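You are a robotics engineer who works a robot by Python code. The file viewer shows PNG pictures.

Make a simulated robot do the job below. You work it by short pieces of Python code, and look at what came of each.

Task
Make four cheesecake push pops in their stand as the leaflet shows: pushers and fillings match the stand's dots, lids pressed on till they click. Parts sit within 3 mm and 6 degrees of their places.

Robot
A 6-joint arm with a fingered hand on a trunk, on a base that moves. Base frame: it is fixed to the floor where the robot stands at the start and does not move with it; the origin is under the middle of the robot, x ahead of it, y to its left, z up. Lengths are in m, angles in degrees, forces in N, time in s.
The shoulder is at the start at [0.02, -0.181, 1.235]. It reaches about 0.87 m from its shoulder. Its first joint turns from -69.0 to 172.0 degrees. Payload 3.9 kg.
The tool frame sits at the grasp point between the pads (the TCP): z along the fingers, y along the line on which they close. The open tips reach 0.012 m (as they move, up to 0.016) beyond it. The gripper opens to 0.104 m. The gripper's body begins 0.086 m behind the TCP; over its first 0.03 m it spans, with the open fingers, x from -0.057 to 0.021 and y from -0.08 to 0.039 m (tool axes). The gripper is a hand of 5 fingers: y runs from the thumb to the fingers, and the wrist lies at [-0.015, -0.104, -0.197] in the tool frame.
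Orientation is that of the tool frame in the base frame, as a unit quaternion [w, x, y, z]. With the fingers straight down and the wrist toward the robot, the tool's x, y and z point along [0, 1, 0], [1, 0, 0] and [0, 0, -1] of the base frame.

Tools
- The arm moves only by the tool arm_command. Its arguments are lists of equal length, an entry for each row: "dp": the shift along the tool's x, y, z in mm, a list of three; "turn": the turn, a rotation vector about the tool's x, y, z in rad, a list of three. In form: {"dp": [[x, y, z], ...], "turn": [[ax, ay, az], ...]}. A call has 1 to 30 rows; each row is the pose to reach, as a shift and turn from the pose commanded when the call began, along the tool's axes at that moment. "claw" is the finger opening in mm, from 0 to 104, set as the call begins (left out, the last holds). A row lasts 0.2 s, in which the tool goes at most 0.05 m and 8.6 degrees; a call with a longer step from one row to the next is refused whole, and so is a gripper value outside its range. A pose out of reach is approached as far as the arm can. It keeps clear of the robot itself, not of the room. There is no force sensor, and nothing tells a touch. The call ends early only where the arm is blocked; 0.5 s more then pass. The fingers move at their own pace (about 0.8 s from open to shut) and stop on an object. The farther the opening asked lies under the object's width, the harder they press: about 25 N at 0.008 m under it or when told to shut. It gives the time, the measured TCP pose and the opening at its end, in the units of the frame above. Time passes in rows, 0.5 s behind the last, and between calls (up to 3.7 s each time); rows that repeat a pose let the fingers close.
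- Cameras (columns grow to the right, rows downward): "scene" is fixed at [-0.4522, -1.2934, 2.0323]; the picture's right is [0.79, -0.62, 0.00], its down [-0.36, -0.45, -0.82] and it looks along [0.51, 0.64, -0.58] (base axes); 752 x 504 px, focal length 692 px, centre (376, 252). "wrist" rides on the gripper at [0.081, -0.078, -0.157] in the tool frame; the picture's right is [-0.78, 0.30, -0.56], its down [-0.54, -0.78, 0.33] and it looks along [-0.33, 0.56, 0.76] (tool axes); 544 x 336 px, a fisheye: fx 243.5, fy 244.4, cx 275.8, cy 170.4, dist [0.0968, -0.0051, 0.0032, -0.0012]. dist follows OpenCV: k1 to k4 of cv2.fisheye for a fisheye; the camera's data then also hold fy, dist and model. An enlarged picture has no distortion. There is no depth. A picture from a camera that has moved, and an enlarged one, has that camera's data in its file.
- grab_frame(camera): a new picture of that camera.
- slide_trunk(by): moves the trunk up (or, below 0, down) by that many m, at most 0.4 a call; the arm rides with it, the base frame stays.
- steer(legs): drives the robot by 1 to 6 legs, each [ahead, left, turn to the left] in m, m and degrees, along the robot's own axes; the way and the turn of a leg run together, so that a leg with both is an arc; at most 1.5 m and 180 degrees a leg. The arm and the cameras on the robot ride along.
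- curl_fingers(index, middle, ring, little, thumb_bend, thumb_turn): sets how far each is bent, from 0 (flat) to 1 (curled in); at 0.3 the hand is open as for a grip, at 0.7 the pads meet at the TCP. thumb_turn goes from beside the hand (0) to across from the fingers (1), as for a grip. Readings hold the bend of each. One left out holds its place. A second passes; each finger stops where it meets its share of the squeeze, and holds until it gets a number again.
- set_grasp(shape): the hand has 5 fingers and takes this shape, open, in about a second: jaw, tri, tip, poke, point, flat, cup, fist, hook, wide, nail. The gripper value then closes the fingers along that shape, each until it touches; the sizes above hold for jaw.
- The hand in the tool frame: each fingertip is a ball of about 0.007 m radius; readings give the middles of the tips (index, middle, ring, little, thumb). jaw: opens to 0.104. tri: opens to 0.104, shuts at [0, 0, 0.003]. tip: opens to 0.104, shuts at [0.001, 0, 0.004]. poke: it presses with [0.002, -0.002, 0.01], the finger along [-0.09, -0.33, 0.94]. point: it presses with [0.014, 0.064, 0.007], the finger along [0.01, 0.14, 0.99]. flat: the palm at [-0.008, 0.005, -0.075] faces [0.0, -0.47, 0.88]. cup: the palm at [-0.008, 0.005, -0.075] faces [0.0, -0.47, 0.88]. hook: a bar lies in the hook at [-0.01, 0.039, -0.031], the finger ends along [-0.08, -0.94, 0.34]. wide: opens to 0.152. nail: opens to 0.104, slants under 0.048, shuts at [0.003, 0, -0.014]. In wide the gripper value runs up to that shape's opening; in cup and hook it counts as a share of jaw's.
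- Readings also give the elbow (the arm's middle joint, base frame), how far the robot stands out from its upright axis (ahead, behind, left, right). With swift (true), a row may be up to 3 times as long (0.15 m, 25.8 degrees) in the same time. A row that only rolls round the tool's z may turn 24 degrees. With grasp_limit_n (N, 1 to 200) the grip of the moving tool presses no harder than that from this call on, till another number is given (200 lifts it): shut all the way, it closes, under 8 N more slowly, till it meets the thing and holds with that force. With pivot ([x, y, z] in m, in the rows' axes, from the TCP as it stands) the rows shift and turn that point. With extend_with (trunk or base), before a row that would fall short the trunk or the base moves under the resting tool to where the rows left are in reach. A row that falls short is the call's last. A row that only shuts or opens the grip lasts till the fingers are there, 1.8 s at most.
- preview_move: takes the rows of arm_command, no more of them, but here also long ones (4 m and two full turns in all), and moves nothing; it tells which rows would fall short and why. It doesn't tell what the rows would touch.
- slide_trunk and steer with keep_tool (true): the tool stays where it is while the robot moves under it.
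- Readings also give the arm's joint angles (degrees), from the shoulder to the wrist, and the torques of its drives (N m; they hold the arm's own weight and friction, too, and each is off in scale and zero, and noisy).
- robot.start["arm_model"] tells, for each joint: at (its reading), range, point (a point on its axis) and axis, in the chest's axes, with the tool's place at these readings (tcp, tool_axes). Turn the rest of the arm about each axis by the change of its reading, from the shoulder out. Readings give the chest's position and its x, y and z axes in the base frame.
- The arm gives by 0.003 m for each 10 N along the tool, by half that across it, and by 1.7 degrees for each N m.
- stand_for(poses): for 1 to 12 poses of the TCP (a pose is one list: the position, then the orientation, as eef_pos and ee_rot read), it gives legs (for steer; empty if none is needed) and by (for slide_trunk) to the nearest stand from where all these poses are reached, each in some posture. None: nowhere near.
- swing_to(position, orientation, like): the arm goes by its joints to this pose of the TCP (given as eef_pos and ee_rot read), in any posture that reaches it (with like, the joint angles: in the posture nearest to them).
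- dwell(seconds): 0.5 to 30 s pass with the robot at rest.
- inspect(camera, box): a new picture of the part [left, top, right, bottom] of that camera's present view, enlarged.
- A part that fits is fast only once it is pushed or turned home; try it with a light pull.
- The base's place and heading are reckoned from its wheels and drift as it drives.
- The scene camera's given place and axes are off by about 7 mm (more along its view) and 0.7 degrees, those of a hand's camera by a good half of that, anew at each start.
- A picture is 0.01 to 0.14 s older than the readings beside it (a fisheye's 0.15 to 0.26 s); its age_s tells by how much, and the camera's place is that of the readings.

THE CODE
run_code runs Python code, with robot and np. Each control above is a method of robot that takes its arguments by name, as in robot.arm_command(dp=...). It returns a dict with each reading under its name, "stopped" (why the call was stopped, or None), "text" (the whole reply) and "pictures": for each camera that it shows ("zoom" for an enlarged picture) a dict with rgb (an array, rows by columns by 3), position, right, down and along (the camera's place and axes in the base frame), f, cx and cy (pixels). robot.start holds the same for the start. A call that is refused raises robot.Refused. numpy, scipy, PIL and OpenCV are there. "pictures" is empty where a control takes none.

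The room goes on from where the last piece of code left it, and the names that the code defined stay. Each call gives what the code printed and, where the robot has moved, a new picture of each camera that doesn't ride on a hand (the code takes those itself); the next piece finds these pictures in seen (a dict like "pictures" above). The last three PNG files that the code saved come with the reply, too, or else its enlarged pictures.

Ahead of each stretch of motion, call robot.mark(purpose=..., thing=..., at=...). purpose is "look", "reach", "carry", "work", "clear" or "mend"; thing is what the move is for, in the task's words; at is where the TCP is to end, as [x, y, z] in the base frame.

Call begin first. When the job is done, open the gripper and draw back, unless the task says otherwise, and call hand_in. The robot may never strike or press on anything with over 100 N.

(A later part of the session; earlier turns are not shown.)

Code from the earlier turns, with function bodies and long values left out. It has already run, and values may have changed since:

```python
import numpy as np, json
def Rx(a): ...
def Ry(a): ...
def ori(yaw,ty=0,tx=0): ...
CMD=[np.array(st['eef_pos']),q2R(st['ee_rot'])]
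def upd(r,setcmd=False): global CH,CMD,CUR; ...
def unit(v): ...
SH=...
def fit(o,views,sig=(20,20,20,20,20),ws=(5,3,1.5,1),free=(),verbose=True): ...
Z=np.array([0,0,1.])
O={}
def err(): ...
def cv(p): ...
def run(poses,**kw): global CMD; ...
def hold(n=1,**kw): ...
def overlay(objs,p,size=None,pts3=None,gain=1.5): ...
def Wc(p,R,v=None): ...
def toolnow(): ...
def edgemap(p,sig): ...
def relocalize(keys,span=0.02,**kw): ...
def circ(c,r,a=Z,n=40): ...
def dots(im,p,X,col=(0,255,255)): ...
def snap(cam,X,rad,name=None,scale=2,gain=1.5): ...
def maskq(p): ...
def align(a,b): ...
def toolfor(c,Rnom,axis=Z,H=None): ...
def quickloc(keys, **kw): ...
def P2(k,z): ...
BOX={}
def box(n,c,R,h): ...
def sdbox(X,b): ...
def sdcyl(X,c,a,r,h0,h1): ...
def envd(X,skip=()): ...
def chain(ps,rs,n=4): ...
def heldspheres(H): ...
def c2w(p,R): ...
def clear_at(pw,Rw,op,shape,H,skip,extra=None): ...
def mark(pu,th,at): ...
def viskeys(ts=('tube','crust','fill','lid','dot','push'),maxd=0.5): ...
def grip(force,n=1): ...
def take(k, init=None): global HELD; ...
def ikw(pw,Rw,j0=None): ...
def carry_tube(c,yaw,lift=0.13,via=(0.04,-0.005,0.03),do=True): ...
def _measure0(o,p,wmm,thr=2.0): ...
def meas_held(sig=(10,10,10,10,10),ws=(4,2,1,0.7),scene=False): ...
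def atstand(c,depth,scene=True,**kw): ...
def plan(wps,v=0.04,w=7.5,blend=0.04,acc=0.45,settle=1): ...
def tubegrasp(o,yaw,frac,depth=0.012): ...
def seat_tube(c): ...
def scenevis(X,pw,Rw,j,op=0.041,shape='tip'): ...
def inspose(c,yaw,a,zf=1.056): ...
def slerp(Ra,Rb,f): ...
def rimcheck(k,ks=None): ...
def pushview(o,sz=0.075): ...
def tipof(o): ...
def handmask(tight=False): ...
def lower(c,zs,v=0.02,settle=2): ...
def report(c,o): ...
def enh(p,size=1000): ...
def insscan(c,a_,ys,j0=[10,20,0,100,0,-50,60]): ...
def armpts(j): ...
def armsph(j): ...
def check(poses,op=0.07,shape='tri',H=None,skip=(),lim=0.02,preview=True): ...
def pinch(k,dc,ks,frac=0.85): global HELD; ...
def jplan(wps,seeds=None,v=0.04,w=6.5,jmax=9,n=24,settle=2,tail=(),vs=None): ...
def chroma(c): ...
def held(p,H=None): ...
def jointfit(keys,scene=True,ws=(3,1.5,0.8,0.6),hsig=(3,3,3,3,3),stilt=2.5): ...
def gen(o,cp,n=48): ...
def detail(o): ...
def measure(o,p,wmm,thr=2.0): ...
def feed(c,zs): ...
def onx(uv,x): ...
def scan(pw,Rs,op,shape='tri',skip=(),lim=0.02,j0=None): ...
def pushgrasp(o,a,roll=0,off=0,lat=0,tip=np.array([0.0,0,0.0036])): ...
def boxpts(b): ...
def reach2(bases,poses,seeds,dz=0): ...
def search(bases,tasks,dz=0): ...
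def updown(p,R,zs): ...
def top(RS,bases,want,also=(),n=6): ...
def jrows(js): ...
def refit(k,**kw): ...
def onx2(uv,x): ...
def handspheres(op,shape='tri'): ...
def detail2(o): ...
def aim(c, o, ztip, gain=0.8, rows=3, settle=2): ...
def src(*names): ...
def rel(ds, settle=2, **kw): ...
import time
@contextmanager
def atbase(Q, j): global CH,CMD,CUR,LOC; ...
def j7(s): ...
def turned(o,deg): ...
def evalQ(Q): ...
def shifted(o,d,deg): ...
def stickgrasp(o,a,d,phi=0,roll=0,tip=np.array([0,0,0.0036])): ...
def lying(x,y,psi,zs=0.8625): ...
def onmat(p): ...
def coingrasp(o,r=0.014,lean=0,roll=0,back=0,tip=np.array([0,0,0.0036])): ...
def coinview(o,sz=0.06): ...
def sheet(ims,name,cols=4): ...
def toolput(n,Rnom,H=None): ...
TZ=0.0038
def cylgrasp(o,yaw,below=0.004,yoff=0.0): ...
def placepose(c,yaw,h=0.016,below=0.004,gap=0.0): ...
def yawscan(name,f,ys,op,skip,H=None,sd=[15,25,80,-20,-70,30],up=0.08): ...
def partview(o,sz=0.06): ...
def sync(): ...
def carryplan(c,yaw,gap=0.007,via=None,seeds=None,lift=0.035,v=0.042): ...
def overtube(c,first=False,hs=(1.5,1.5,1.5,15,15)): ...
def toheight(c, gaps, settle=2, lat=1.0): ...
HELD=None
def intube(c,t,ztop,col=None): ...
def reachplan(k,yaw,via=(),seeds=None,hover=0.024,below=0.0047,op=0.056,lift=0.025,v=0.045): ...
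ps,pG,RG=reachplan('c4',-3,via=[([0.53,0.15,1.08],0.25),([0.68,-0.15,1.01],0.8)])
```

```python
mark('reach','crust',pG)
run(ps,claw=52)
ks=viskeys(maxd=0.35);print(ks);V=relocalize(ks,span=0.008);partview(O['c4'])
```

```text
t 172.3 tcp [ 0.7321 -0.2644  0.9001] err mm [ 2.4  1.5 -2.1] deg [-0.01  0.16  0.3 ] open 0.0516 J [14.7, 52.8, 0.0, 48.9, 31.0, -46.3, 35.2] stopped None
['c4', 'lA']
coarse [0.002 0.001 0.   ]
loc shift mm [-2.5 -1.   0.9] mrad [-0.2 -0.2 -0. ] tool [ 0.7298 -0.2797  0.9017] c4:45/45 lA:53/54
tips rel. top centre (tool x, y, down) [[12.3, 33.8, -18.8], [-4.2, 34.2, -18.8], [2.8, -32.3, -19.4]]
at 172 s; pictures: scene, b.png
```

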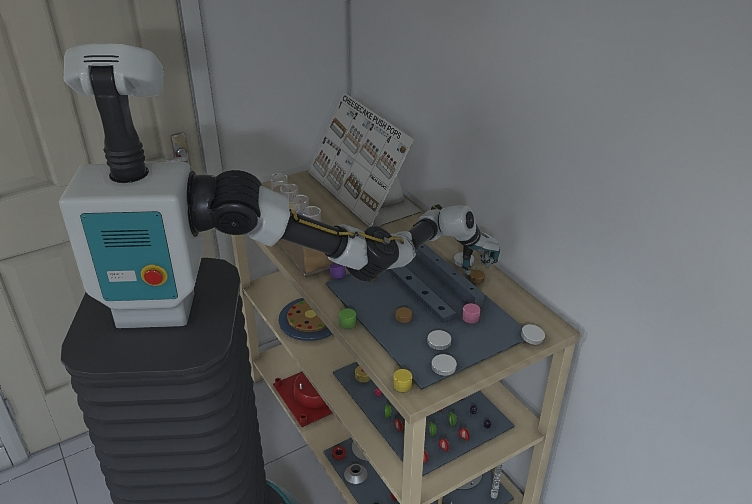

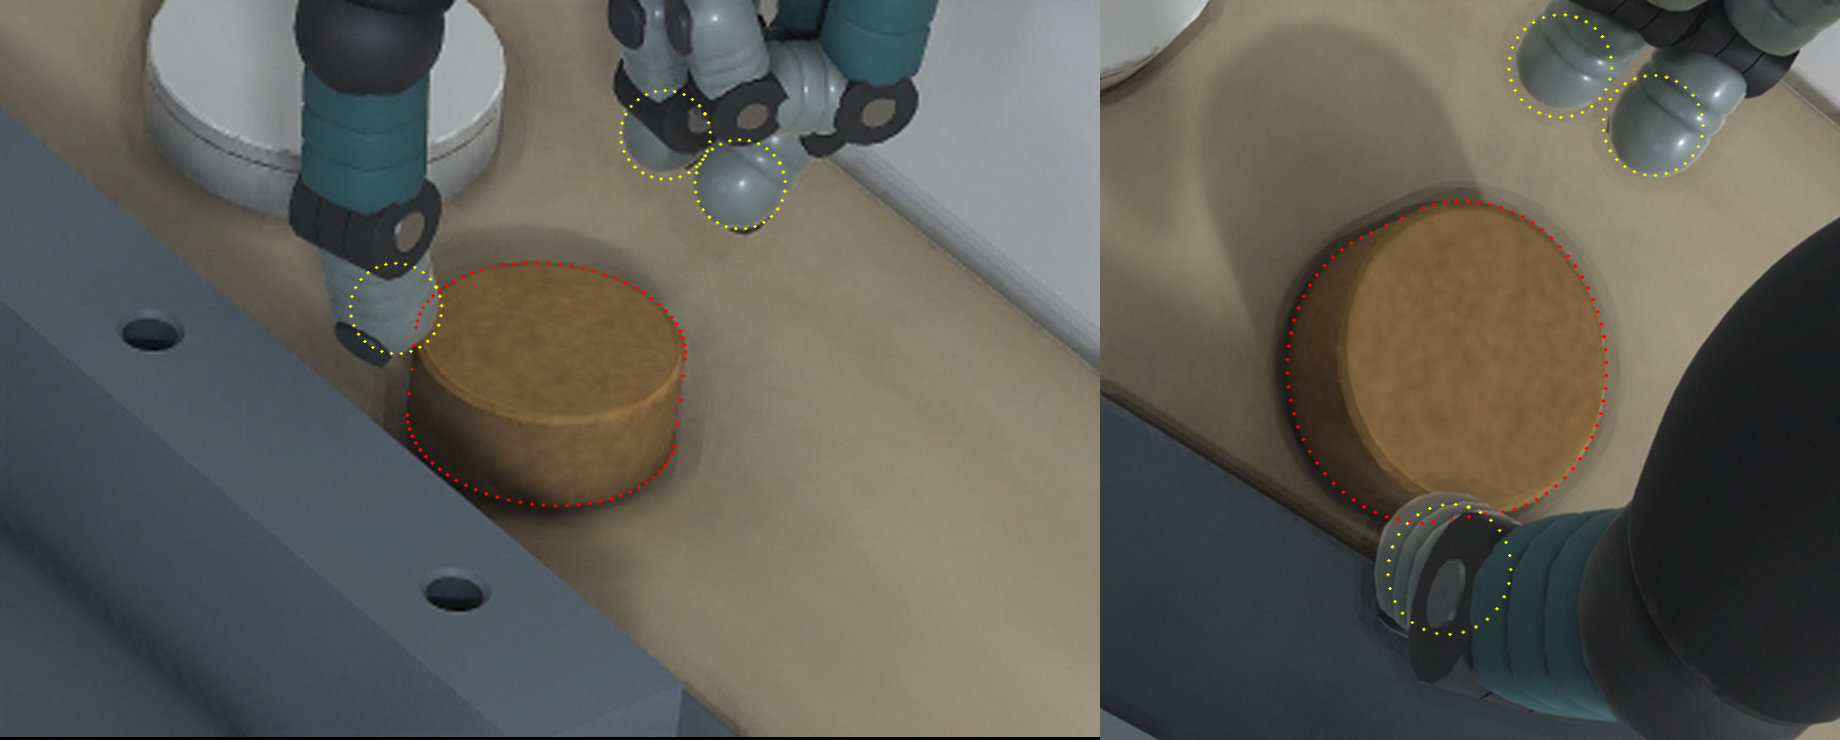

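```python
for y in(-35,-25,-15,-3,10,18,24,30):
    p,R=cylgrasp(O['c4'],y,0.0047,yoff=-0.001);scan(None,{'yaw %d'%y:(p,R)},0.049,'tri',('c4',),0.012)
# where the mat's edge is seen
b=BOX['mat'];E=np.array([b[0]+b[1]@[0.165,s,0.004] for s in np.linspace(-0.04,0.08,25)]);pw=snap('wrist',[0.695,-0.28,0.87],0.045)
sheet([dots(enh(pw,900),pw,E)],'a.png')
```

```text
yaw -35 [ 35  43  24   0 -51  67] 0 {'table': '4 thumb', 'mat': '2 thumb'}
yaw -25 [ 27  45  34   9 -50  58] 0 {'table': '4 thumb', 'mat': '-1 thumb', 'highbar': '12 thumb'}
yaw -15 [ 22  48  39  18 -47  48] 0 {'table': '4 thumb', 'mat': '-2 thumb', 'highbar': '10 thumb'}
yaw -3 [ 19  50  42  29 -43  32] 0 {'table': '4 thumb', 'mat': '-2 thumb', 'highbar': '10 thumb'}
yaw 10 [ 19  52  40  44 -40  10] 0 {'table': '4 thumb', 'mat': '-1 thumb', 'highbar': '12 thumb'}
yaw 18 [ 23  53  35  54 -40  -8] 0 {'table': '4 thumb', 'mat': '1 thumb'}
yaw 24 [ 33  53  24  61 -41 -27] 0 {'table': '4 thumb', 'mat': '3 thumb'}
yaw 30 [ 34  54  21  66 -43 -38] 5 {'table': '4 thumb', 'mat': '5 thumb'}
at 172 s; pictures: a.png
```

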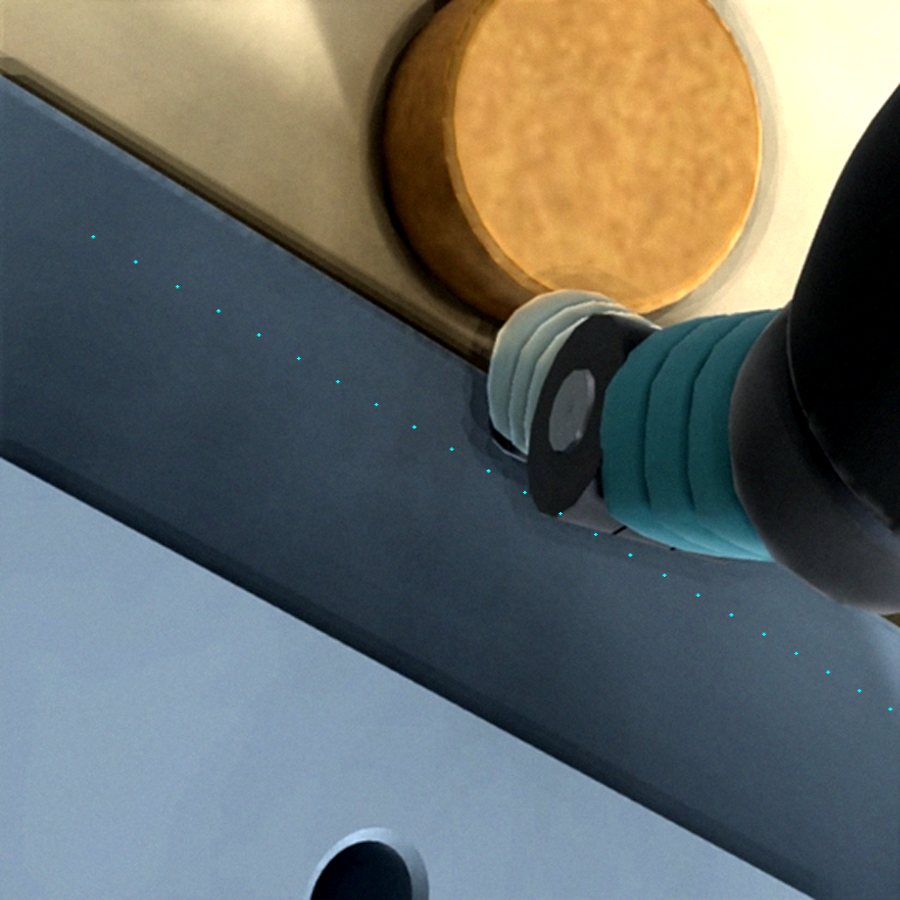

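```python
def bp(p,u,v,z,size=None):
    q=cv(p);s=1 if size is None else p['rgb'].shape[1]/size
    d=np.array(q['along'])+np.array(q['right'])*(u*s-q['cx'])/q['f']+np.array(q['down'])*(v*s-q['cy'])/q['f'];o_=np.array(q['position']);return o_+d*(z-o_[2])/d[2]
b=BOX['mat']
for u,v in((0,75),(250,225),(487,372),(900,628)):
    X=bp(pw,u,v,0.8706,900);print(X,(X-b[0])@b[1])
# all four mat edges in the scene picture
ps_=snap('scene',[0.55,-0.3,0.87],0.27)
E=np.array([b[0]+b[1]@[sx*0.165,s,0.004] for sx in(-1,1) for s in np.linspace(-0.222,0.222,40)]+[b[0]+b[1]@[s,sy*0.222,0.004] for sy in(-1,1) for s in np.linspace(-0.165,0.165,30)])
sheet([dots(enh(ps_,1800),ps_,E)],'a.png')
```

```text
[ 0.7074 -0.2206  0.8706] [0.1737 0.0966 0.004 ]
[ 0.7038 -0.2504  0.8706] [0.1739 0.0666 0.004 ]
[ 0.6997 -0.2816  0.8706] [0.1738 0.0351 0.004 ]
[ 0.6914 -0.3441  0.8706] [ 0.1735 -0.028   0.004 ]
at 172 s; pictures: a.png
```

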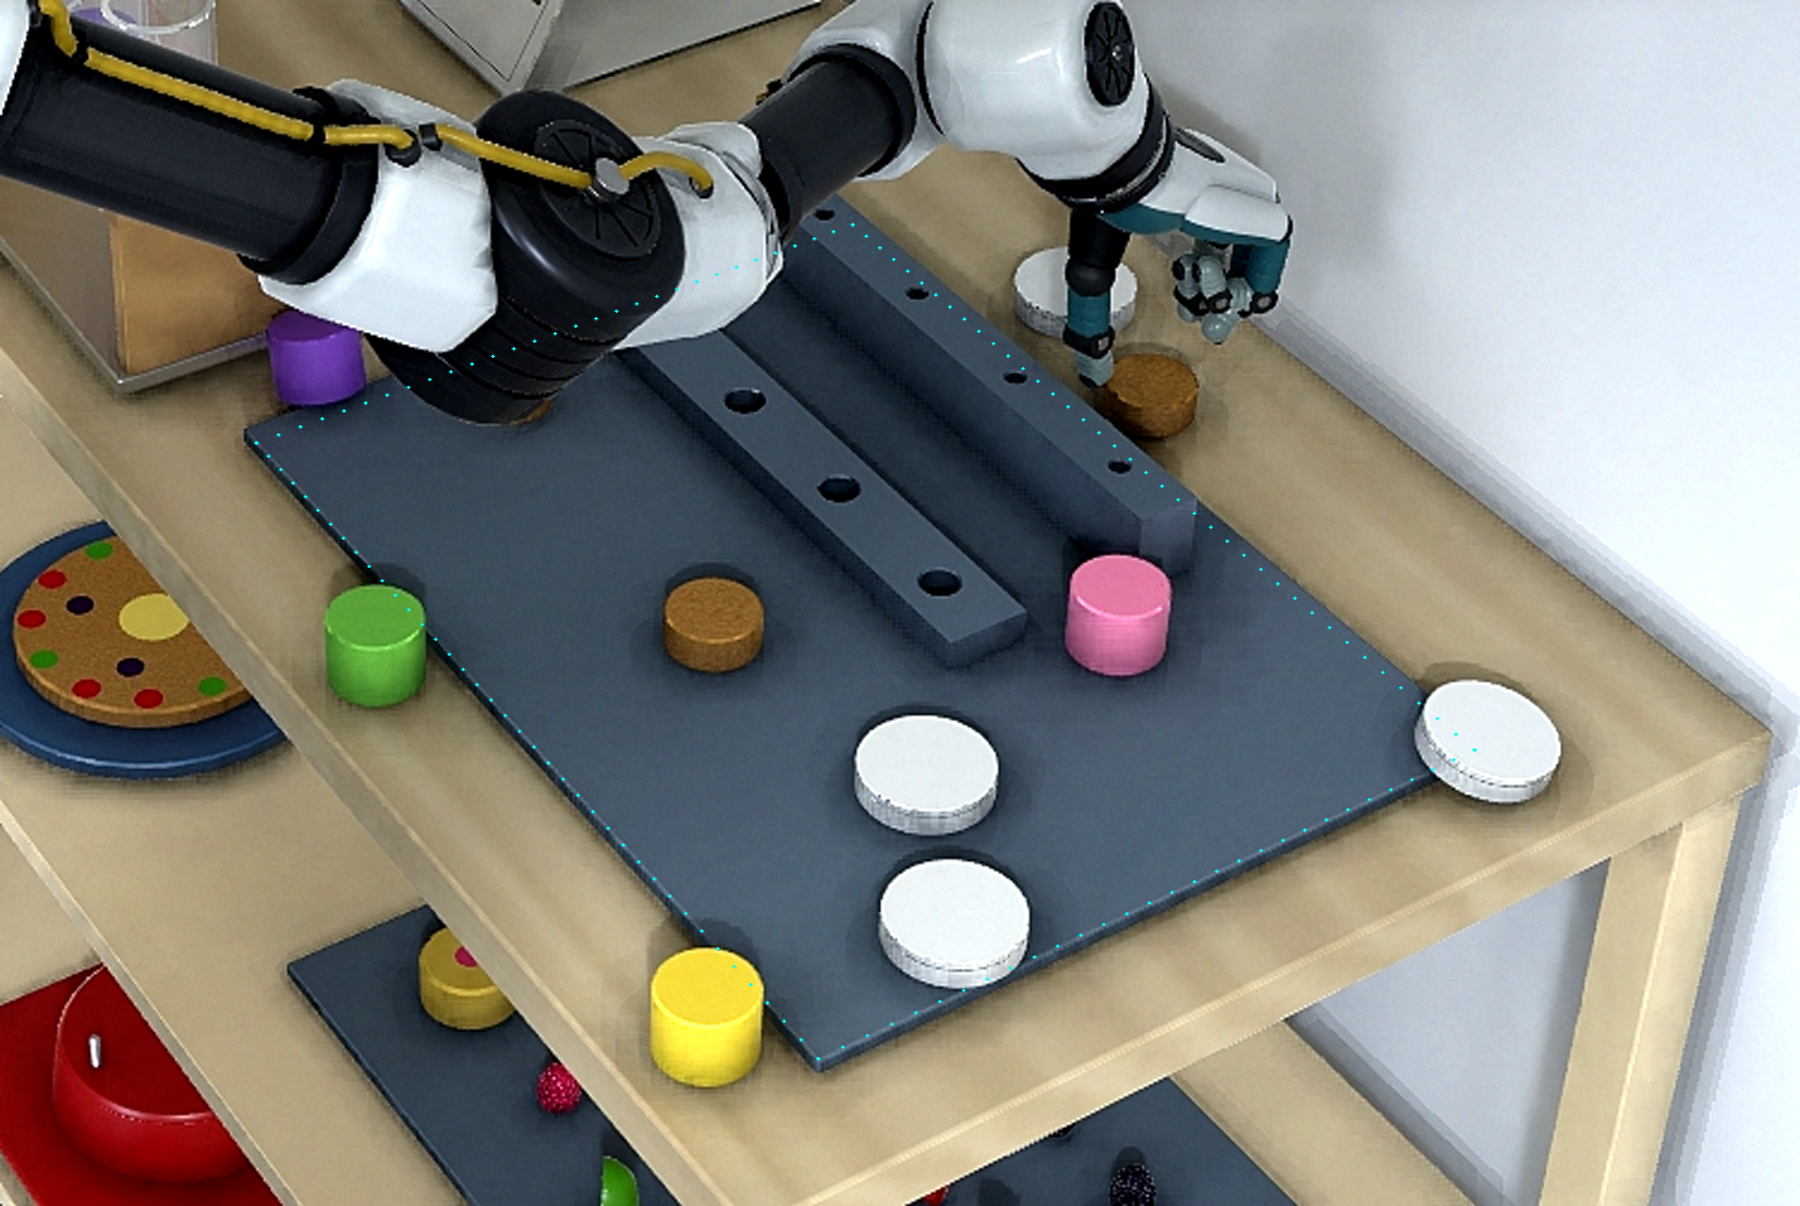

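```python
b=BOX['mat'];BOX['mat']=(b[0]+b[1]@[0.004,0.0045,0],b[1],np.array([0.170,0.2285,0.004]))
def cylgrasp(o,yaw,below=0.004,yoff=0.0,ty=0,tx=0):
    R=ori(yaw);R=align(-R[:,2],o['a'])@R@Ry(ty)@Rx(tx)
    return o['c']-o['a']*below-R@[0,yoff,TZ],R
for y in(-70,-62,-55,-48,35,42,50,58):
  for ty in(0,-6,6):
    if ty*y<0 and False: continue
    p,R=cylgrasp(O['c4'],y,0.0047,yoff=-0.001,ty=ty);c=clear_at(p,R,0.049,'tri',None,('c4',));es=[]
    for dz in(0,-0.06,-0.12):
        j,e=ikw(p-[0,0,dz],R,j7([35,43,30,-10,-51,90]) if y<0 else j7([33,53,30,61,-41,-40]));es.append((round(e),round(j[3])))
    print(y,ty,{k:'%.0f %s'%(v[0]*1e3,v[1]) for k,v in c.items() if v[0]<0.012},es)
```

```text
-70 0 {'table': '4 thumb', 'mat': '7 thumb'} [(29, 9), (13, 8), (2, 8)]
-70 -6 {'table': '3 index', 'mat': '7 thumb'} [(42, 9), (26, 8), (15, 8)]
-70 6 {'table': '3 middle', 'mat': '7 thumb'} [(17, 9), (0, 9), (0, 37)]
-62 0 {'table': '4 thumb', 'mat': '3 thumb'} [(21, 9), (4, 9), (0, 31)]
-62 -6 {'table': '3 index', 'mat': '3 thumb'} [(33, 9), (17, 8), (6, 8)]
-62 6 {'table': '3 middle', 'mat': '3 thumb'} [(8, 9), (0, 33), (0, 47)]
-55 0 {'table': '4 thumb', 'mat': '-0 thumb'} [(14, 9), (0, 23), (0, 41)]
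-55 -6 {'table': '3 index', 'mat': '-0 thumb'} [(25, 9), (10, 8), (0, 20)]
-55 6 {'table': '3 middle', 'mat': '0 thumb'} [(2, 10), (0, 41), (0, 53)]
-48 0 {'table': '4 thumb', 'mat': '-3 thumb'} [(7, 10), (0, 35), (0, 48)]
-48 -6 {'table': '3 index', 'mat': '-3 thumb'} [(18, 9), (2, 9), (0, 34)]
-48 6 {'table': '3 middle', 'mat': '-3 thumb'} [(0, 25), (0, 47), (0, 58)]
35 0 {'table': '4 thumb', 'mat': '-2 thumb'} [(9, 22), (0, 41), (0, 55)]
35 -6 {'table': '3 index', 'mat': '-2 thumb'} [(0, 26), (0, 52), (0, 62)]
35 6 {'table': '3 middle', 'mat': '-3 thumb'} [(20, 22), (4, 22), (0, 43)]
42 0 {'table': '4 thumb', 'mat': '1 thumb'} [(16, 22), (1, 22), (0, 47)]
42 -6 {'table': '3 index', 'mat': '1 thumb'} [(5, 21), (0, 46), (0, 58)]
42 6 {'table': '3 middle', 'mat': '0 thumb'} [(28, 22), (12, 22), (1, 22)]
50 0 {'table': '4 thumb', 'mat': '5 thumb'} [(25, 22), (10, 22), (0, 32)]
50 -6 {'table': '3 index', 'mat': '4 thumb'} [(13, 22), (0, 35), (0, 51)]
50 6 {'table': '3 middle', 'mat': '4 thumb'} [(37, 22), (22, 22), (11, 22)]
58 0 {'table': '4 thumb', 'mat': '8 thumb'} [(34, 22), (19, 22), (8, 22)]
58 -6 {'table': '3 index', 'mat': '8 thumb'} [(21, 22), (6, 22), (0, 41)]
58 6 {'table': '3 middle', 'mat': '8 thumb'} [(46, 22), (32, 22), (21, 23)]
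at 172 s; pictures: none, as the robot has not moved
```

```python
def feas(k,below,op,ys=range(-45,106,15),need=0.003):
    out=[]
    for y in ys:
        p,R=cylgrasp(O[k],y,below);c=clear_at(p,R,op,'tri',None,(k,));d=min(v[0] for kk,v in c.items())
        if d>need: out.append(y)
    return out
FE={}
for k in('c1','c2'): FE[k]=feas(k,0.0045,0.054)
for k in('fg','fy','fp','fv'): FE[k]=feas(k,0.006,0.054)
for k in('lA','lB','lC','lD'): FE[k]=feas(k,0.0035,0.068,need=0.0005)
print(FE)
T4={k:[(updown(*cylgrasp(O[k],y,0.005),(0,0.08)),[15,25,80,0,-70,30]) for y in FE[k]] for k in FE if FE[k]}
for c in('pink','yellow','purple','green'): T4['T'+c]=[(updown(*placepose(c,y),(-0.012,0.04)),[30,0,90,-20,-90,30]) for y in(-30,-15,0,15,30)];T4['F'+c]=[(updown(*placepose(c,y),(0,0.05)),[30,0,90,10,-90,0]) for y in(15,30,45,60,75,90)]
bases4=[(round(float(x),2),round(float(y),2),h) for x in np.arange(-0.28,-0.05,0.04) for y in np.arange(-0.32,0.05,0.06) for h in(22,30,38,46,54,62)]
bases4=[b for b in bases4 if -((np.array(b[:2])-BOX['table'][0][:2])@BOX['table'][1][:2,0])-0.258>0.33]
t_=time.time();RH=search(bases4,T4);RL_=search(bases4,T4,-0.12);print(time.time()-t_)
al=list(T4)
for nm,RS_ in(('high',RH),('low',RL_)):
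  print('==',nm)
  for want in (['Fpink','Fyellow','Fpurple','Fgreen','fp','fg','fv','c1','c2'],['Fyellow','fy','lB','lD','Tyellow','Tpurple'],['lC','Tgreen'],['lA','Tpink']):
    print(want);top(RS_,bases4,want,[k for k in al if k not in want],n=2)
```

```text
{'c1': [-45, -30, -15, 0, 15, 30, 45, 60, 75, 90, 105], 'c2': [-45, -30, -15, 0, 15, 30, 45, 60, 75, 90, 105], 'fg': [-45, -30, -15, 0, 15, 30, 45, 60, 75, 90, 105], 'fy': [-45, -30, -15, 0, 15, 30, 45, 60, 75, 90, 105], 'fp': [-30, -15, 75, 90, 105], 'fv': [], 'lA': [-45, -30, 15, 30, 45, 60, 75], 'lB': [], 'lC': [15, 30, 45, 60], 'lD': []}
41.17245030403137
== high
['Fpink', 'Fyellow', 'Fpurple', 'Fgreen', 'fp', 'fg', 'fv', 'c1', 'c2']
Traceback (most recent call last):
  File "code138", line 21, in <module>
    print(want);top(RS_,bases4,want,[k for k in al if k not in want],n=2)
                ~~~^^^^^^^^^^^^^^^^^^^^^^^^^^^^^^^^^^^^^^^^^^^^^^^^^^^^^^
  File "code79", line 32, in top
    m=np.array([RS[k].max(1) for k in want]).T
                ~~^^^
KeyError: 'fv'
at 172 s; pictures: none, as the robot has not moved
```

```python
for y in range(-45,106,15):
    p,R=cylgrasp(O['fv'],y,0.006);c=clear_at(p,R,0.054,'tri',None,('fv',));print('fv',y,{k:'%.0f %s'%(v[0]*1e3,v[1]) for k,v in c.items() if v[0]<0.012})
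for y in range(-45,106,15):
    p,R=cylgrasp(dict(O['fv'],a=Z),y,0.008);c=clear_at(p,R,0.054,'tri',None,('fv',));print('fv upright',y,{k:'%.0f %s'%(v[0]*1e3,v[1]) for k,v in c.items() if v[0]<0.012})
for k in('lB','lD'):
  for y in (-30,0,30,60,90):
    p,R=cylgrasp(O[k],y,0.003);c=clear_at(p,R,0.068,'tri',None,(k,));print(k,y,{k:'%.1f %s'%(v[0]*1e3,v[1]) for k,v in c.items() if v[0]<0.012})
```

```text
fv -45 {'stand': '-22 thumb', 'Tpurple': '-33 cam', 'Tgreen': '-27 wrist'}
fv -30 {'stand': '-13 thumb', 'Tpurple': '-30 cam', 'Tgreen': '-15 wrist'}
fv -15 {'stand': '-3 thumb', 'Tpurple': '-1 cam', 'Tgreen': '-3 wrist'}
fv 0 {'stand': '-3 palm', 'Tgreen': '8 wrist'}
fv 15 {'stand': '-9 palm'}
fv 30 {'stand': '-13 palm'}
fv 45 {'stand': '-18 index'}
fv 60 {'stand': '-24 index', 'Tgreen': '7 palm'}
fv 75 {'stand': '-26 index', 'Tgreen': '3 palm'}
fv 90 {'stand': '-23 index', 'Tgreen': '0 palm'}
fv 105 {'stand': '-25 middle', 'Tgreen': '1 palm'}
fv upright -45 {'stand': '-6 thumb', 'Tpurple': '3 cam', 'Tgreen': '-6 wrist'}
fv upright -30 {'stand': '4 thumb', 'Tpurple': '7 cam', 'Tgreen': '-4 cam'}
fv upright -15 {'Tgreen': '-0 cam'}
fv upright 0 {}
fv upright 15 {'stand': '4 index'}
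fv upright 30 {'mat': '12 thumb', 'stand': '-4 index'}
fv upright 45 {'mat': '12 thumb', 'stand': '-11 index'}
fv upright 60 {'mat': '12 thumb', 'stand': '-19 index'}
fv upright 75 {'mat': '12 thumb', 'stand': '-19 index'}
fv upright 90 {'mat': '12 thumb', 'stand': '-19 middle'}
fv upright 105 {'mat': '12 thumb', 'stand': '-18 middle'}
lB -30 {'table': '8.3 thumb', 'mat': '0.2 thumb'}
lB 0 {'table': '8.3 thumb', 'mat': '0.2 thumb'}
lB 30 {'table': '8.3 thumb', 'mat': '0.2 thumb', 'lD': '11.2 thumb'}
lB 60 {'table': '8.3 thumb', 'mat': '0.2 thumb', 'lD': '5.0 thumb'}
lB 90 {'table': '8.3 thumb', 'mat': '0.2 thumb'}
lD -30 {'table': '8.2 thumb', 'mat': '0.1 thumb'}
lD 0 {'table': '8.2 thumb', 'mat': '0.1 thumb'}
lD 30 {'table': '8.2 thumb', 'mat': '0.1 thumb', 'lB': '6.1 index'}
lD 60 {'table': '8.2 thumb', 'mat': '0.6 index', 'lB': '4.8 middle'}
lD 90 {'table': '8.2 thumb', 'mat': '0.6 index', 'lB': '11.9 middle'}
at 172 s; pictures: none, as the robot has not moved
```

```python
T5={}
fvh=dict(O['fv'],a=unit(O['fv']['a']*0.4+Z*0.6))
T5['fv']=[(updown(*cylgrasp(fvh,y,0.007),(0,0.08)),[15,25,100,0,-90,50]) for y in(0,8)]
for k,ys in(('lB',[-45,-30,-15,0,15,30,45,75,90,105]),('lD',[-45,-30,-15,0,15,30,75,90,105])): T5[k]=[(updown(*cylgrasp(O[k],y,0.003),(0,0.08)),[15,25,80,0,-70,30]) for y in ys]
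RH.update(search(bases4,T5));RL_.update(search(bases4,T5,-0.12));T4.update(T5)
al=list(T4)
for nm,RS_ in(('high',RH),('low',RL_)):
  print('==',nm)
  for want in (['Fpink','Fyellow','Fpurple','Fgreen','fp','fg','fv','c1','c2'],['Fpink','Fyellow','Fpurple','Fgreen','fp','fv','c1','c2'],['Fyellow','fy','lB','lD','Tyellow','Tpurple'],['lC','Tgreen'],['lA','Tpink']):
    print(want);top(RS_,bases4,want,[k for k in al if k not in want],n=2)
```

```text
== high
['Fpink', 'Fyellow', 'Fpurple', 'Fgreen', 'fp', 'fg', 'fv', 'c1', 'c2']
(-0.16, -0.02, 38) {'Fpink': 22, 'Fyellow': 19, 'Fpurple': 14, 'Fgreen': 15, 'fp': 25, 'fg': 10, 'fv': 13, 'c1': 37, 'c2': 41} | {'Tpink': 11, 'Tyellow': 16, 'Tpurple': 15, 'Tgreen': 10}
(-0.12, 0.04, 30) {'Fpink': 14, 'Fyellow': 13, 'Fpurple': 12, 'Fgreen': 11, 'fp': 24, 'fg': 11, 'fv': 10, 'c1': 42, 'c2': 39} | {'Tpink': 2, 'Tyellow': 8, 'Tpurple': 11, 'Tgreen': 8, 'lB': 8}
['Fpink', 'Fyellow', 'Fpurple', 'Fgreen', 'fp', 'fv', 'c1', 'c2']
(-0.2, -0.08, 46) {'Fpink': 26, 'Fyellow': 26, 'Fpurple': 19, 'Fgreen': 20, 'fp': 21, 'fv': 17, 'c1': 35, 'c2': 43} | {'fg': 7, 'Tpink': 20, 'Tyellow': 24, 'Tpurple': 20, 'Tgreen': 15}
(-0.16, -0.02, 38) {'Fpink': 22, 'Fyellow': 19, 'Fpurple': 14, 'Fgreen': 15, 'fp': 25, 'fv': 13, 'c1': 37, 'c2': 41} | {'fg': 10, 'Tpink': 11, 'Tyellow': 16, 'Tpurple': 15, 'Tgreen': 10}
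['Fyellow', 'fy', 'lB', 'lD', 'Tyellow', 'Tpurple']
(-0.24, -0.02, 30) {'Fyellow': 21, 'fy': 20, 'lB': 32, 'lD': 38, 'Tyellow': 15, 'Tpurple': 21} | {'c1': 40, 'c2': 28, 'fg': 48, 'Fpurple': 24, 'Tgreen': 22, 'Fgreen': 21, 'fv': 21}
(-0.2, -0.02, 30) {'Fyellow': 21, 'fy': 15, 'lB': 44, 'lD': 26, 'Tyellow': 12, 'Tpurple': 17} | {'c1': 46, 'c2': 28, 'fg': 43, 'Tpink': 7, 'Fpink': 13, 'Fpurple': 19, 'Tgreen': 17, 'Fgreen': 16, 'fv': 14}
['lC', 'Tgreen']
(-0.12, -0.32, 54) {'lC': 10, 'Tgreen': 16} | {'c1': 40, 'c2': 26, 'fg': 20, 'fp': 37, 'Tpurple': 13, 'Fpurple': 25, 'Fgreen': 21, 'fv': 19}
(-0.08, -0.26, 46) {'lC': 22, 'Tgreen': 4} | {'c1': 38, 'c2': 20, 'fg': 13, 'fp': 38, 'Tyellow': 2, 'Fyellow': 13, 'Tpurple': 2, 'Fpurple': 16, 'Fgreen': 12, 'fv': 9}
['lA', 'Tpink']
(-0.08, -0.14, 62) {'lA': 10, 'Tpink': 22} | {'c2': 22, 'Fpink': 21, 'Tyellow': 13, 'Fyellow': 15, 'Tpurple': 6, 'Fpurple': 22, 'Tgreen': 3, 'Fgreen': 8, 'fv': 14}
(-0.08, -0.2, 62) {'lA': 4, 'Tpink': 19} | {'c2': 24, 'fg': 0, 'Fpink': 27, 'Tyellow': 20, 'Fyellow': 19, 'Tpurple': 12, 'Fpurple': 14, 'Tgreen': 4, 'Fgreen': 24, 'fv': 10}
== low
['Fpink', 'Fyellow', 'Fpurple', 'Fgreen', 'fp', 'fg', 'fv', 'c1', 'c2']
(-0.16, -0.08, 30) {'Fpink': 6, 'Fyellow': 14, 'Fpurple': 8, 'Fgreen': 4, 'fp': 36, 'fg': 31, 'fv': 15, 'c1': 44, 'c2': 22} | {'Tpink': 0, 'Tyellow': 2, 'Tpurple': 6, 'Tgreen': 5, 'lB': 32, 'lD': 22}
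(-0.16, -0.02, 22) {'Fpink': 5, 'Fyellow': 10, 'Fpurple': 6, 'Fgreen': 3, 'fp': 26, 'fg': 32, 'fv': 15, 'c1': 42, 'c2': 22} | {'Tpurple': 3, 'Tgreen': 4, 'lB': 44, 'lD': 3}
['Fpink', 'Fyellow', 'Fpurple', 'Fgreen', 'fp', 'fv', 'c1', 'c2']
(-0.24, -0.08, 46) {'Fpink': 14, 'Fyellow': 21, 'Fpurple': 11, 'Fgreen': 7, 'fp': 20, 'fv': 15, 'c1': 30, 'c2': 41} | {'Tpink': 14, 'Tyellow': 21, 'Tpurple': 11, 'Tgreen': 5}
(-0.16, -0.14, 38) {'Fpink': 5, 'Fyellow': 19, 'Fpurple': 11, 'Fgreen': 4, 'fp': 38, 'fv': 13, 'c1': 43, 'c2': 24} | {'fg': 1, 'Tpink': 1, 'Tyellow': 7, 'Tpurple': 10, 'Tgreen': 5, 'lB': 18}
['Fyellow', 'fy', 'lB', 'lD', 'Tyellow', 'Tpurple']
(-0.28, -0.02, 30) {'Fyellow': 17, 'fy': 27, 'lB': 36, 'lD': 47, 'Tyellow': 18, 'Tpurple': 23} | {'c1': 40, 'c2': 35, 'fg': 43, 'Fpurple': 22, 'Tgreen': 15, 'Fgreen': 14, 'fv': 25}
(-0.24, 0.04, 22) {'Fyellow': 18, 'fy': 32, 'lB': 34, 'lD': 42, 'Tyellow': 12, 'Tpurple': 16} | {'c1': 37, 'c2': 32, 'fg': 43, 'Tpink': 7, 'Fpink': 7, 'Fpurple': 14, 'Tgreen': 10, 'Fgreen': 8, 'fv': 22}
['lC', 'Tgreen']
(-0.16, -0.32, 54) {'lC': 15, 'Tgreen': 15} | {'c1': 3, 'c2': 26, 'fg': 5, 'fp': 42, 'Tpurple': 17, 'Fpurple': 25, 'Fgreen': 14, 'fv': 16}
(-0.12, -0.26, 46) {'lC': 26, 'Tgreen': 9} | {'c1': 1, 'c2': 20, 'fp': 48, 'Tyellow': 6, 'Fyellow': 14, 'Tpurple': 7, 'Fpurple': 14, 'Fgreen': 8, 'fv': 13}
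['lA', 'Tpink']
(-0.08, -0.2, 62) {'lA': 41, 'Tpink': 19} | {'Fpink': 18, 'Tyellow': 7, 'Fyellow': 6, 'Fgreen': 9}
(-0.08, -0.26, 62) {'lA': 35, 'Tpink': 17} | {'c2': 11, 'Fpink': 23, 'Tyellow': 15, 'Fyellow': 15, 'Tpurple': 5, 'Fpurple': 4}
at 172 s; pictures: none, as the robot has not moved
```

```python
pG,RG=cylgrasp(O['c4'],51,0.0047,yoff=-0.0005)
mark('reach','crust',pG)
r=upd(robot.slide_trunk(by=-0.125,keep_tool=True));err();print(r['text'][-420:])
V=relocalize(viskeys(maxd=0.35),span=0.008)
t0,R0_=toolnow()
ps=plan([Wc(pG+[0,0,0.022],RG)],v=0.02,w=8.2,settle=2);check(ps,0.052,'tri',lim=0.02);scan(None,{'grasp':(pG,RG)},0.051,'tri',('c4',),0.012,j7([33,53,30,61,-41,-40]))
```

```text
t 174.8 tcp [ 0.7331 -0.2639  0.9026] err mm [3.4 2.  0.4] deg [0.15 0.31 0.13] open 0.0516 J [-6.2, 75.3, 0.0, 72.0, 49.0, -51.1, 53.0] stopped None
53.0]
joint torques: [7.45, 18.39, 2.05, 2.02, -0.97, 0.8, 0.09]
elbow: [0.3336, -0.3922, 1.1433]
out of reach, approached as far as the arm can: row 1
trunk travel left (down, up): [-0.334, 0.123]
robot x, y, heading: [-0.0996, -0.1348, 55.3]
stands out: [0.415, 0.314, 0.284, 0.823]
chest position: [-0.1051, -0.1575, 1.2328]
chest axes: [[0.5675, 0.8224, -0.0394], [-0.8229, 0.5681, 0.0048], [0.0263, 0.0297, 0.9992]]
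coarse [-0.001 -0.002  0.   ]
loc shift mm [0.1 2.3 2.2] mrad [-0.5 -0.5  1.1] tool [ 0.7296 -0.2786  0.904 ] c4:45/45 lA:53/54
rows 10 ik err 0.0 margin 19 max step [12.  4.  9. 10.  9. 18.] end [ 30.  68.  39.  81. -65. -48.]
  near: {'mat': '19mm thumb r5', 'highbar': '14mm thumb r0', 'c4': '14mm thumb r7'}
   every row is in reach
grasp [ 37  64  31  77 -65 -54] 0 {'table': '4 thumb', 'mat': '4 thumb'}
at 175 s; pictures: scene, 900_zoom.png, 901_zoom.png
```

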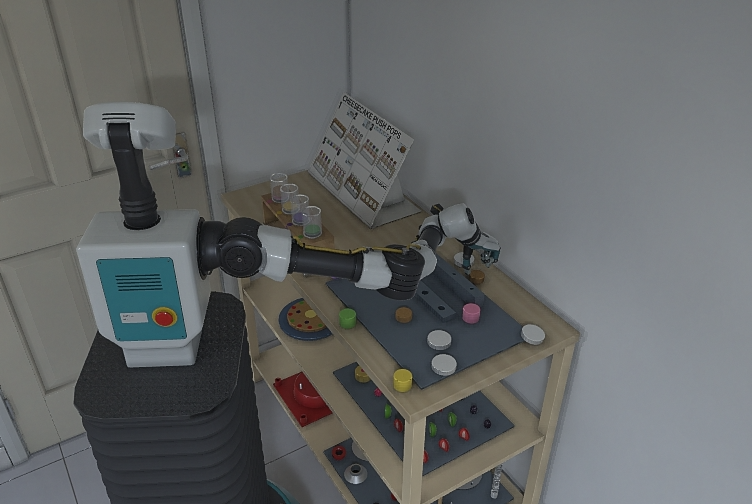

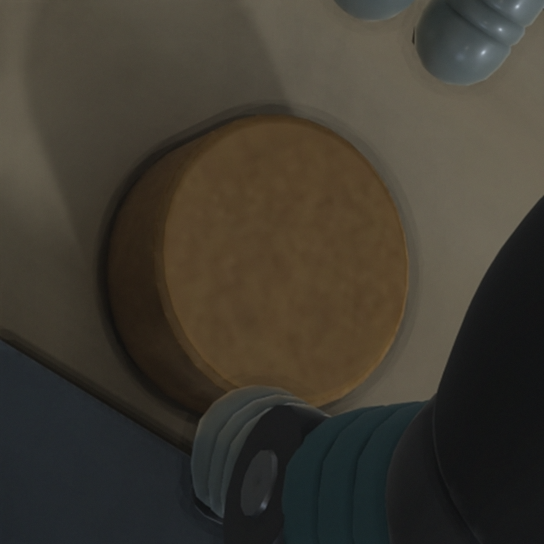

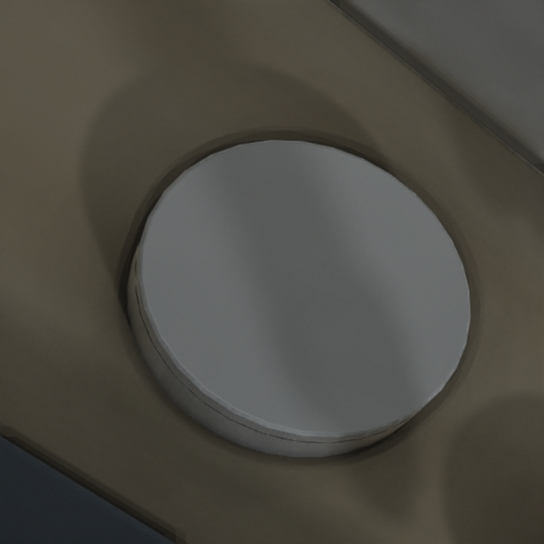

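```python
ps=plan([Wc(pG+[0,0,0.018],RG)],v=0.02,w=6.5,settle=2);check(ps,0.052,'tri',lim=0.02)
run(ps);V=relocalize(viskeys(maxd=0.35),span=0.006);partview(O['c4'])
```

```text
rows 12 ik err 0.0 margin 18 max step [10.  3.  8.  8.  7. 14.] end [ 31.  67.  38.  81. -65. -49.]
  near: {'mat': '15mm thumb r8', 'highbar': '14mm thumb r0', 'c4': '11mm thumb r9'}
   every row is in reach
t 177.6 tcp [ 0.732  -0.2685  0.8923] err mm [ 3.3  1.1 -2.1] deg [0.09 0.06 0.3 ] open 0.0516 J [30.0, 67.6, 0.0, 38.8, 81.4, -64.8, -48.3] stopped None
coarse [-0.002  0.     0.   ]
loc shift mm [ 2.  -0.3  1.3] mrad [ 0.4 -0.4  1.9] tool [ 0.7291 -0.2826  0.8943] c4:46/48 lA:47/50
tips rel. top centre (tool x, y, down) [[8.5, 33.0, -11.4], [-8.0, 33.4, -11.4], [-1.0, -33.1, -12.0]]
at 178 s; pictures: scene, b.png
```

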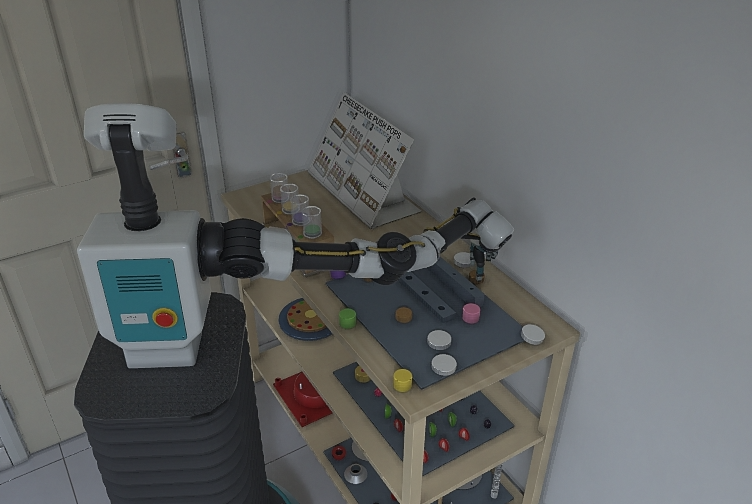

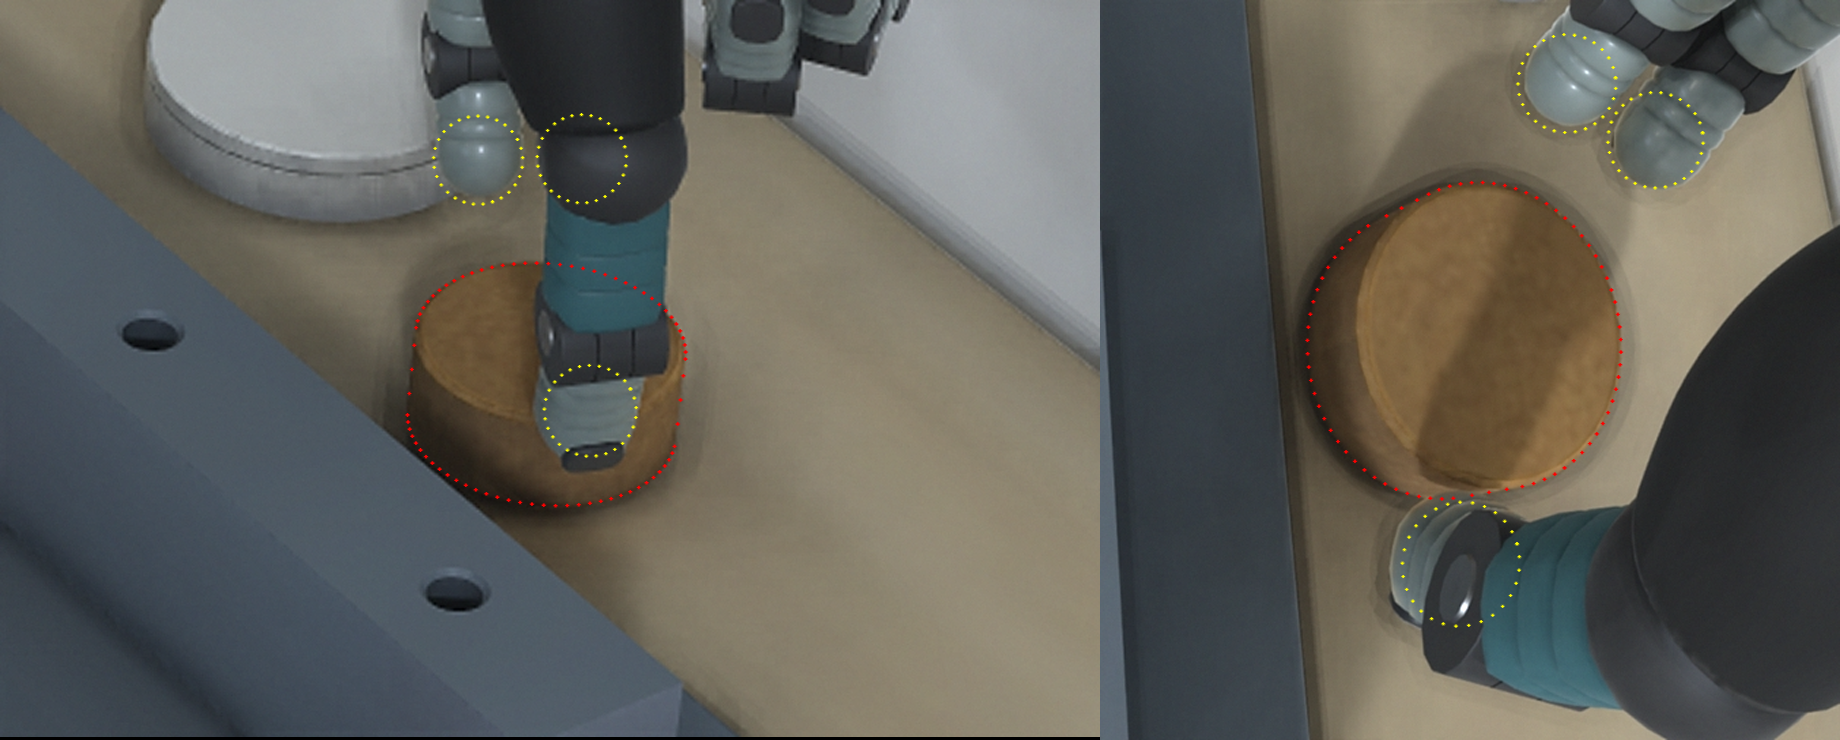

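```python
def down_and_grip(k,pG,RG,force,col,below,v=0.01,tol=0.0009):
    global HELD
    ps=plan([Wc(pG,RG)],v=v,settle=2);run(ps)
    ks=list(dict.fromkeys([k]+viskeys(ts=('crust','fill','lid','dot'),maxd=0.35)));quickloc(ks)
    t,R=toolnow();d=pG-t;print('left to go mm',np.round(d*1e3,1))
    if np.linalg.norm(d)>0.003: partview(O[k]);print('NOT GRIPPED');return None
    dz=d[2] if abs(d[2])>tol*0.6 else 0
    rel([[0,0,dz]],settle=1,claw=0,grasp_limit_n=force)
    t,R=toolnow();o=O.pop(k);HELD=dict(t=o['t'],c=R.T@(o['c']-t),a=R.T@o['a'],k=k,col=col)
    sync();o,ph=meas_held(scene=True,sig=(3,3,2,20,20),ws=(3,1.5,0.8));partview(o);return o
o=down_and_grip('c4',pG,RG,5,'crust',0.0047)
```

```text
t 178.8 tcp [ 0.7318 -0.2677  0.8769] err mm [ 3.7  1.6 -1.5] deg [0.1  0.06 0.23] open 0.0516 J [35.5, 65.0, 0.0, 32.6, 77.6, -64.9, -52.7] stopped None
loc shift mm [-2.  -0.6  2.1] mrad [ 0.5 -0.6 -0.2] tool [ 0.73   -0.2829  0.8785] c4:47/47 lA:45/49
  off plan mm [ 1.43 -0.64  0.18] deg [-0.03 -0.09 -0.04]
left to go mm [-1.4  0.6 -0.2]
t 180.3 tcp [ 0.7319 -0.2676  0.8769] err mm [ 3.8  1.7 -1.5] deg [0.1  0.06 0.23] open 0.0365 J [35.5, 65.0, 0.0, 32.7, 77.7, -64.9, -52.7] stopped None
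held [ 0.7291 -0.282   0.8793] axis [-0.001 -0.006  1.   ] inl ['28/54 0.04', '37/54 0.10'] {}
held in tool [ 1.22  0.17 -0.81] [-0.0043 -0.0056 -1.    ]
tips rel. top centre (tool x, y, down) [[8.0, 25.0, 5.5], [-9.5, 24.4, 5.1], [-1.5, -27.0, 4.2]]
at 180 s; pictures: scene, b.png
```

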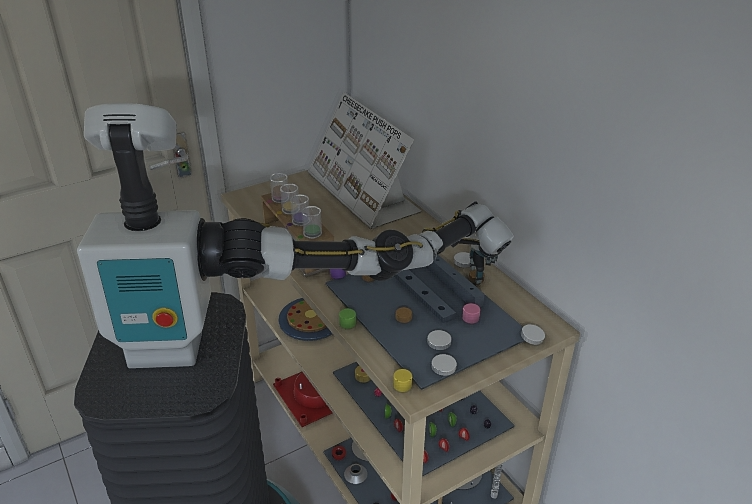

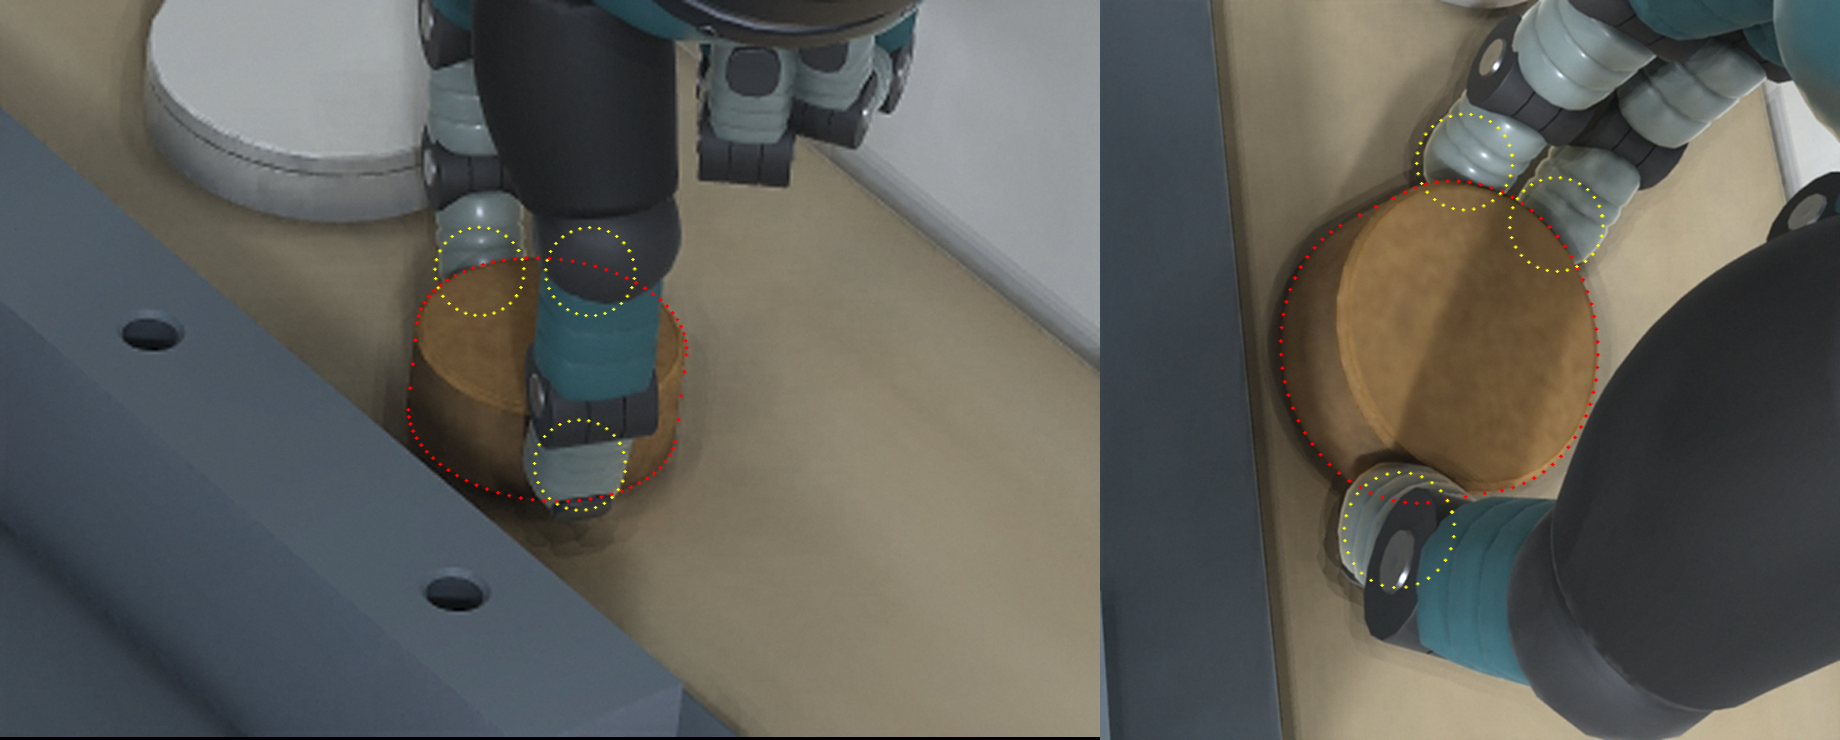

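```python
mark('carry','crust',O['Tyellow']['c']+[0,0,0.012])
t0,R0_=toolnow()
wps=[Wc(t0+[0,0,0.02],R0_,0.014),Wc(t0+[0,0.005,0.06],R0_,0.03),Wc([0.66,-0.10,0.965],ori(38))]
ps=plan(wps,v=0.04,settle=0);b=check(ps,0.04,'tri',H=HELD,lim=0.03,skip=('table','mat'))
```

```text
rows 9 ik err 0.4 margin 13 max step [16.  8. 13. 10. 11. 17.] end [-26. 104.  92.  78. -28.  38.]
  near: {'wallB': '23mm palm r0', 'highbar': '26mm held r5', 'lA': '19mm index r0'}
   every row is in reach
at 180 s; pictures: scene
```

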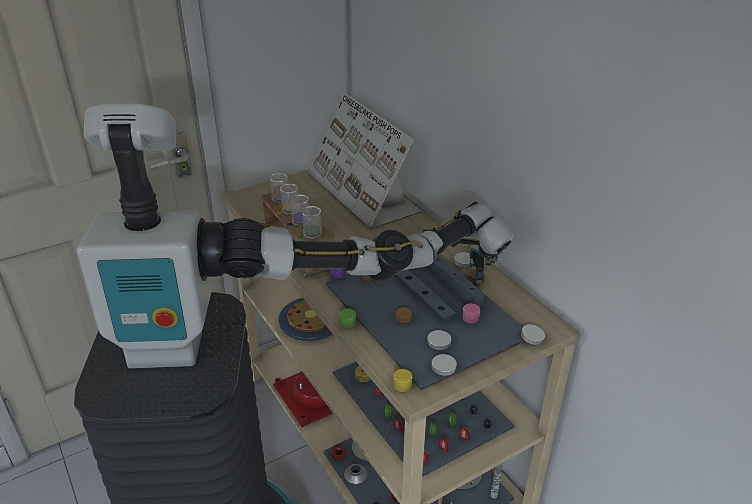

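```python
ps=plan([Wc(t0+[0,0,0.012],R0_,0.012),Wc(t0+[-0.002,0.004,0.042],ori(47),0.025)],v=0.03,settle=0);b=check(ps,0.04,'tri',H=HELD,lim=0.03,skip=('table','mat'))
run(ps);z0=CUR['eef_pos'][2];p0=np.array(CUR['eef_pos'])
r=upd(robot.slide_trunk(by=0.112));print(r['text'][-520:]);print(np.array(CUR['eef_pos'])-p0)
CMD[0]=CMD[0]+[0,0,CUR['eef_pos'][2]-z0];err()
```

```text
rows 4 ik err 0.0 margin 13 max step [9. 4. 9. 5. 3. 9.] end [ 17.  74.  51.  89. -59. -35.]
  near: {'wallB': '23mm palm r0', 'lA': '19mm index r0'}
   every row is in reach
t 182.1 tcp [ 0.7273 -0.2633  0.9174] err mm [ 1.2  2.  -3. ] deg [-0.22  0.2   0.53] open 0.0358 J [13.5, 74.9, 0.0, 52.5, 90.8, -58.2, -34.4] stopped None
, 0.0246, 0.0043], [-0.025, -0.0044, -0.0638], [-0.0373, -0.0061, -0.0695], [-0.0003, -0.0268, 0.0034]]
joint angles: [20.1, 70.7, 0.0, 48.6, 82.8, -61.9, -35.5]
joint torques: [8.63, 19.24, 1.66, 4.68, -0.18, 0.82, 0.11]
elbow: [0.3513, -0.3573, 1.2527]
trunk travel left (down, up): [-0.446, 0.011]
robot x, y, heading: [-0.0996, -0.1348, 55.3]
stands out: [0.426, 0.314, 0.284, 0.82]
chest position: [-0.1109, -0.1648, 1.3438]
chest axes: [[0.5681, 0.8229, -0.0008], [-0.8229, 0.5681, 0.0052], [0.0047, -0.0023, 1.0]]
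[ 0.0006 -0.0019  0.1133]
t 184.1 tcp [ 0.7279 -0.2652  1.0307] err mm [ 1.8  0.1 -3. ] deg [-0.03  0.37  0.02] open 0.0358 J [20.1, 70.7, 0.0, 48.6, 82.8, -61.9, -35.5] stopped None
at 184 s; pictures: scene
```

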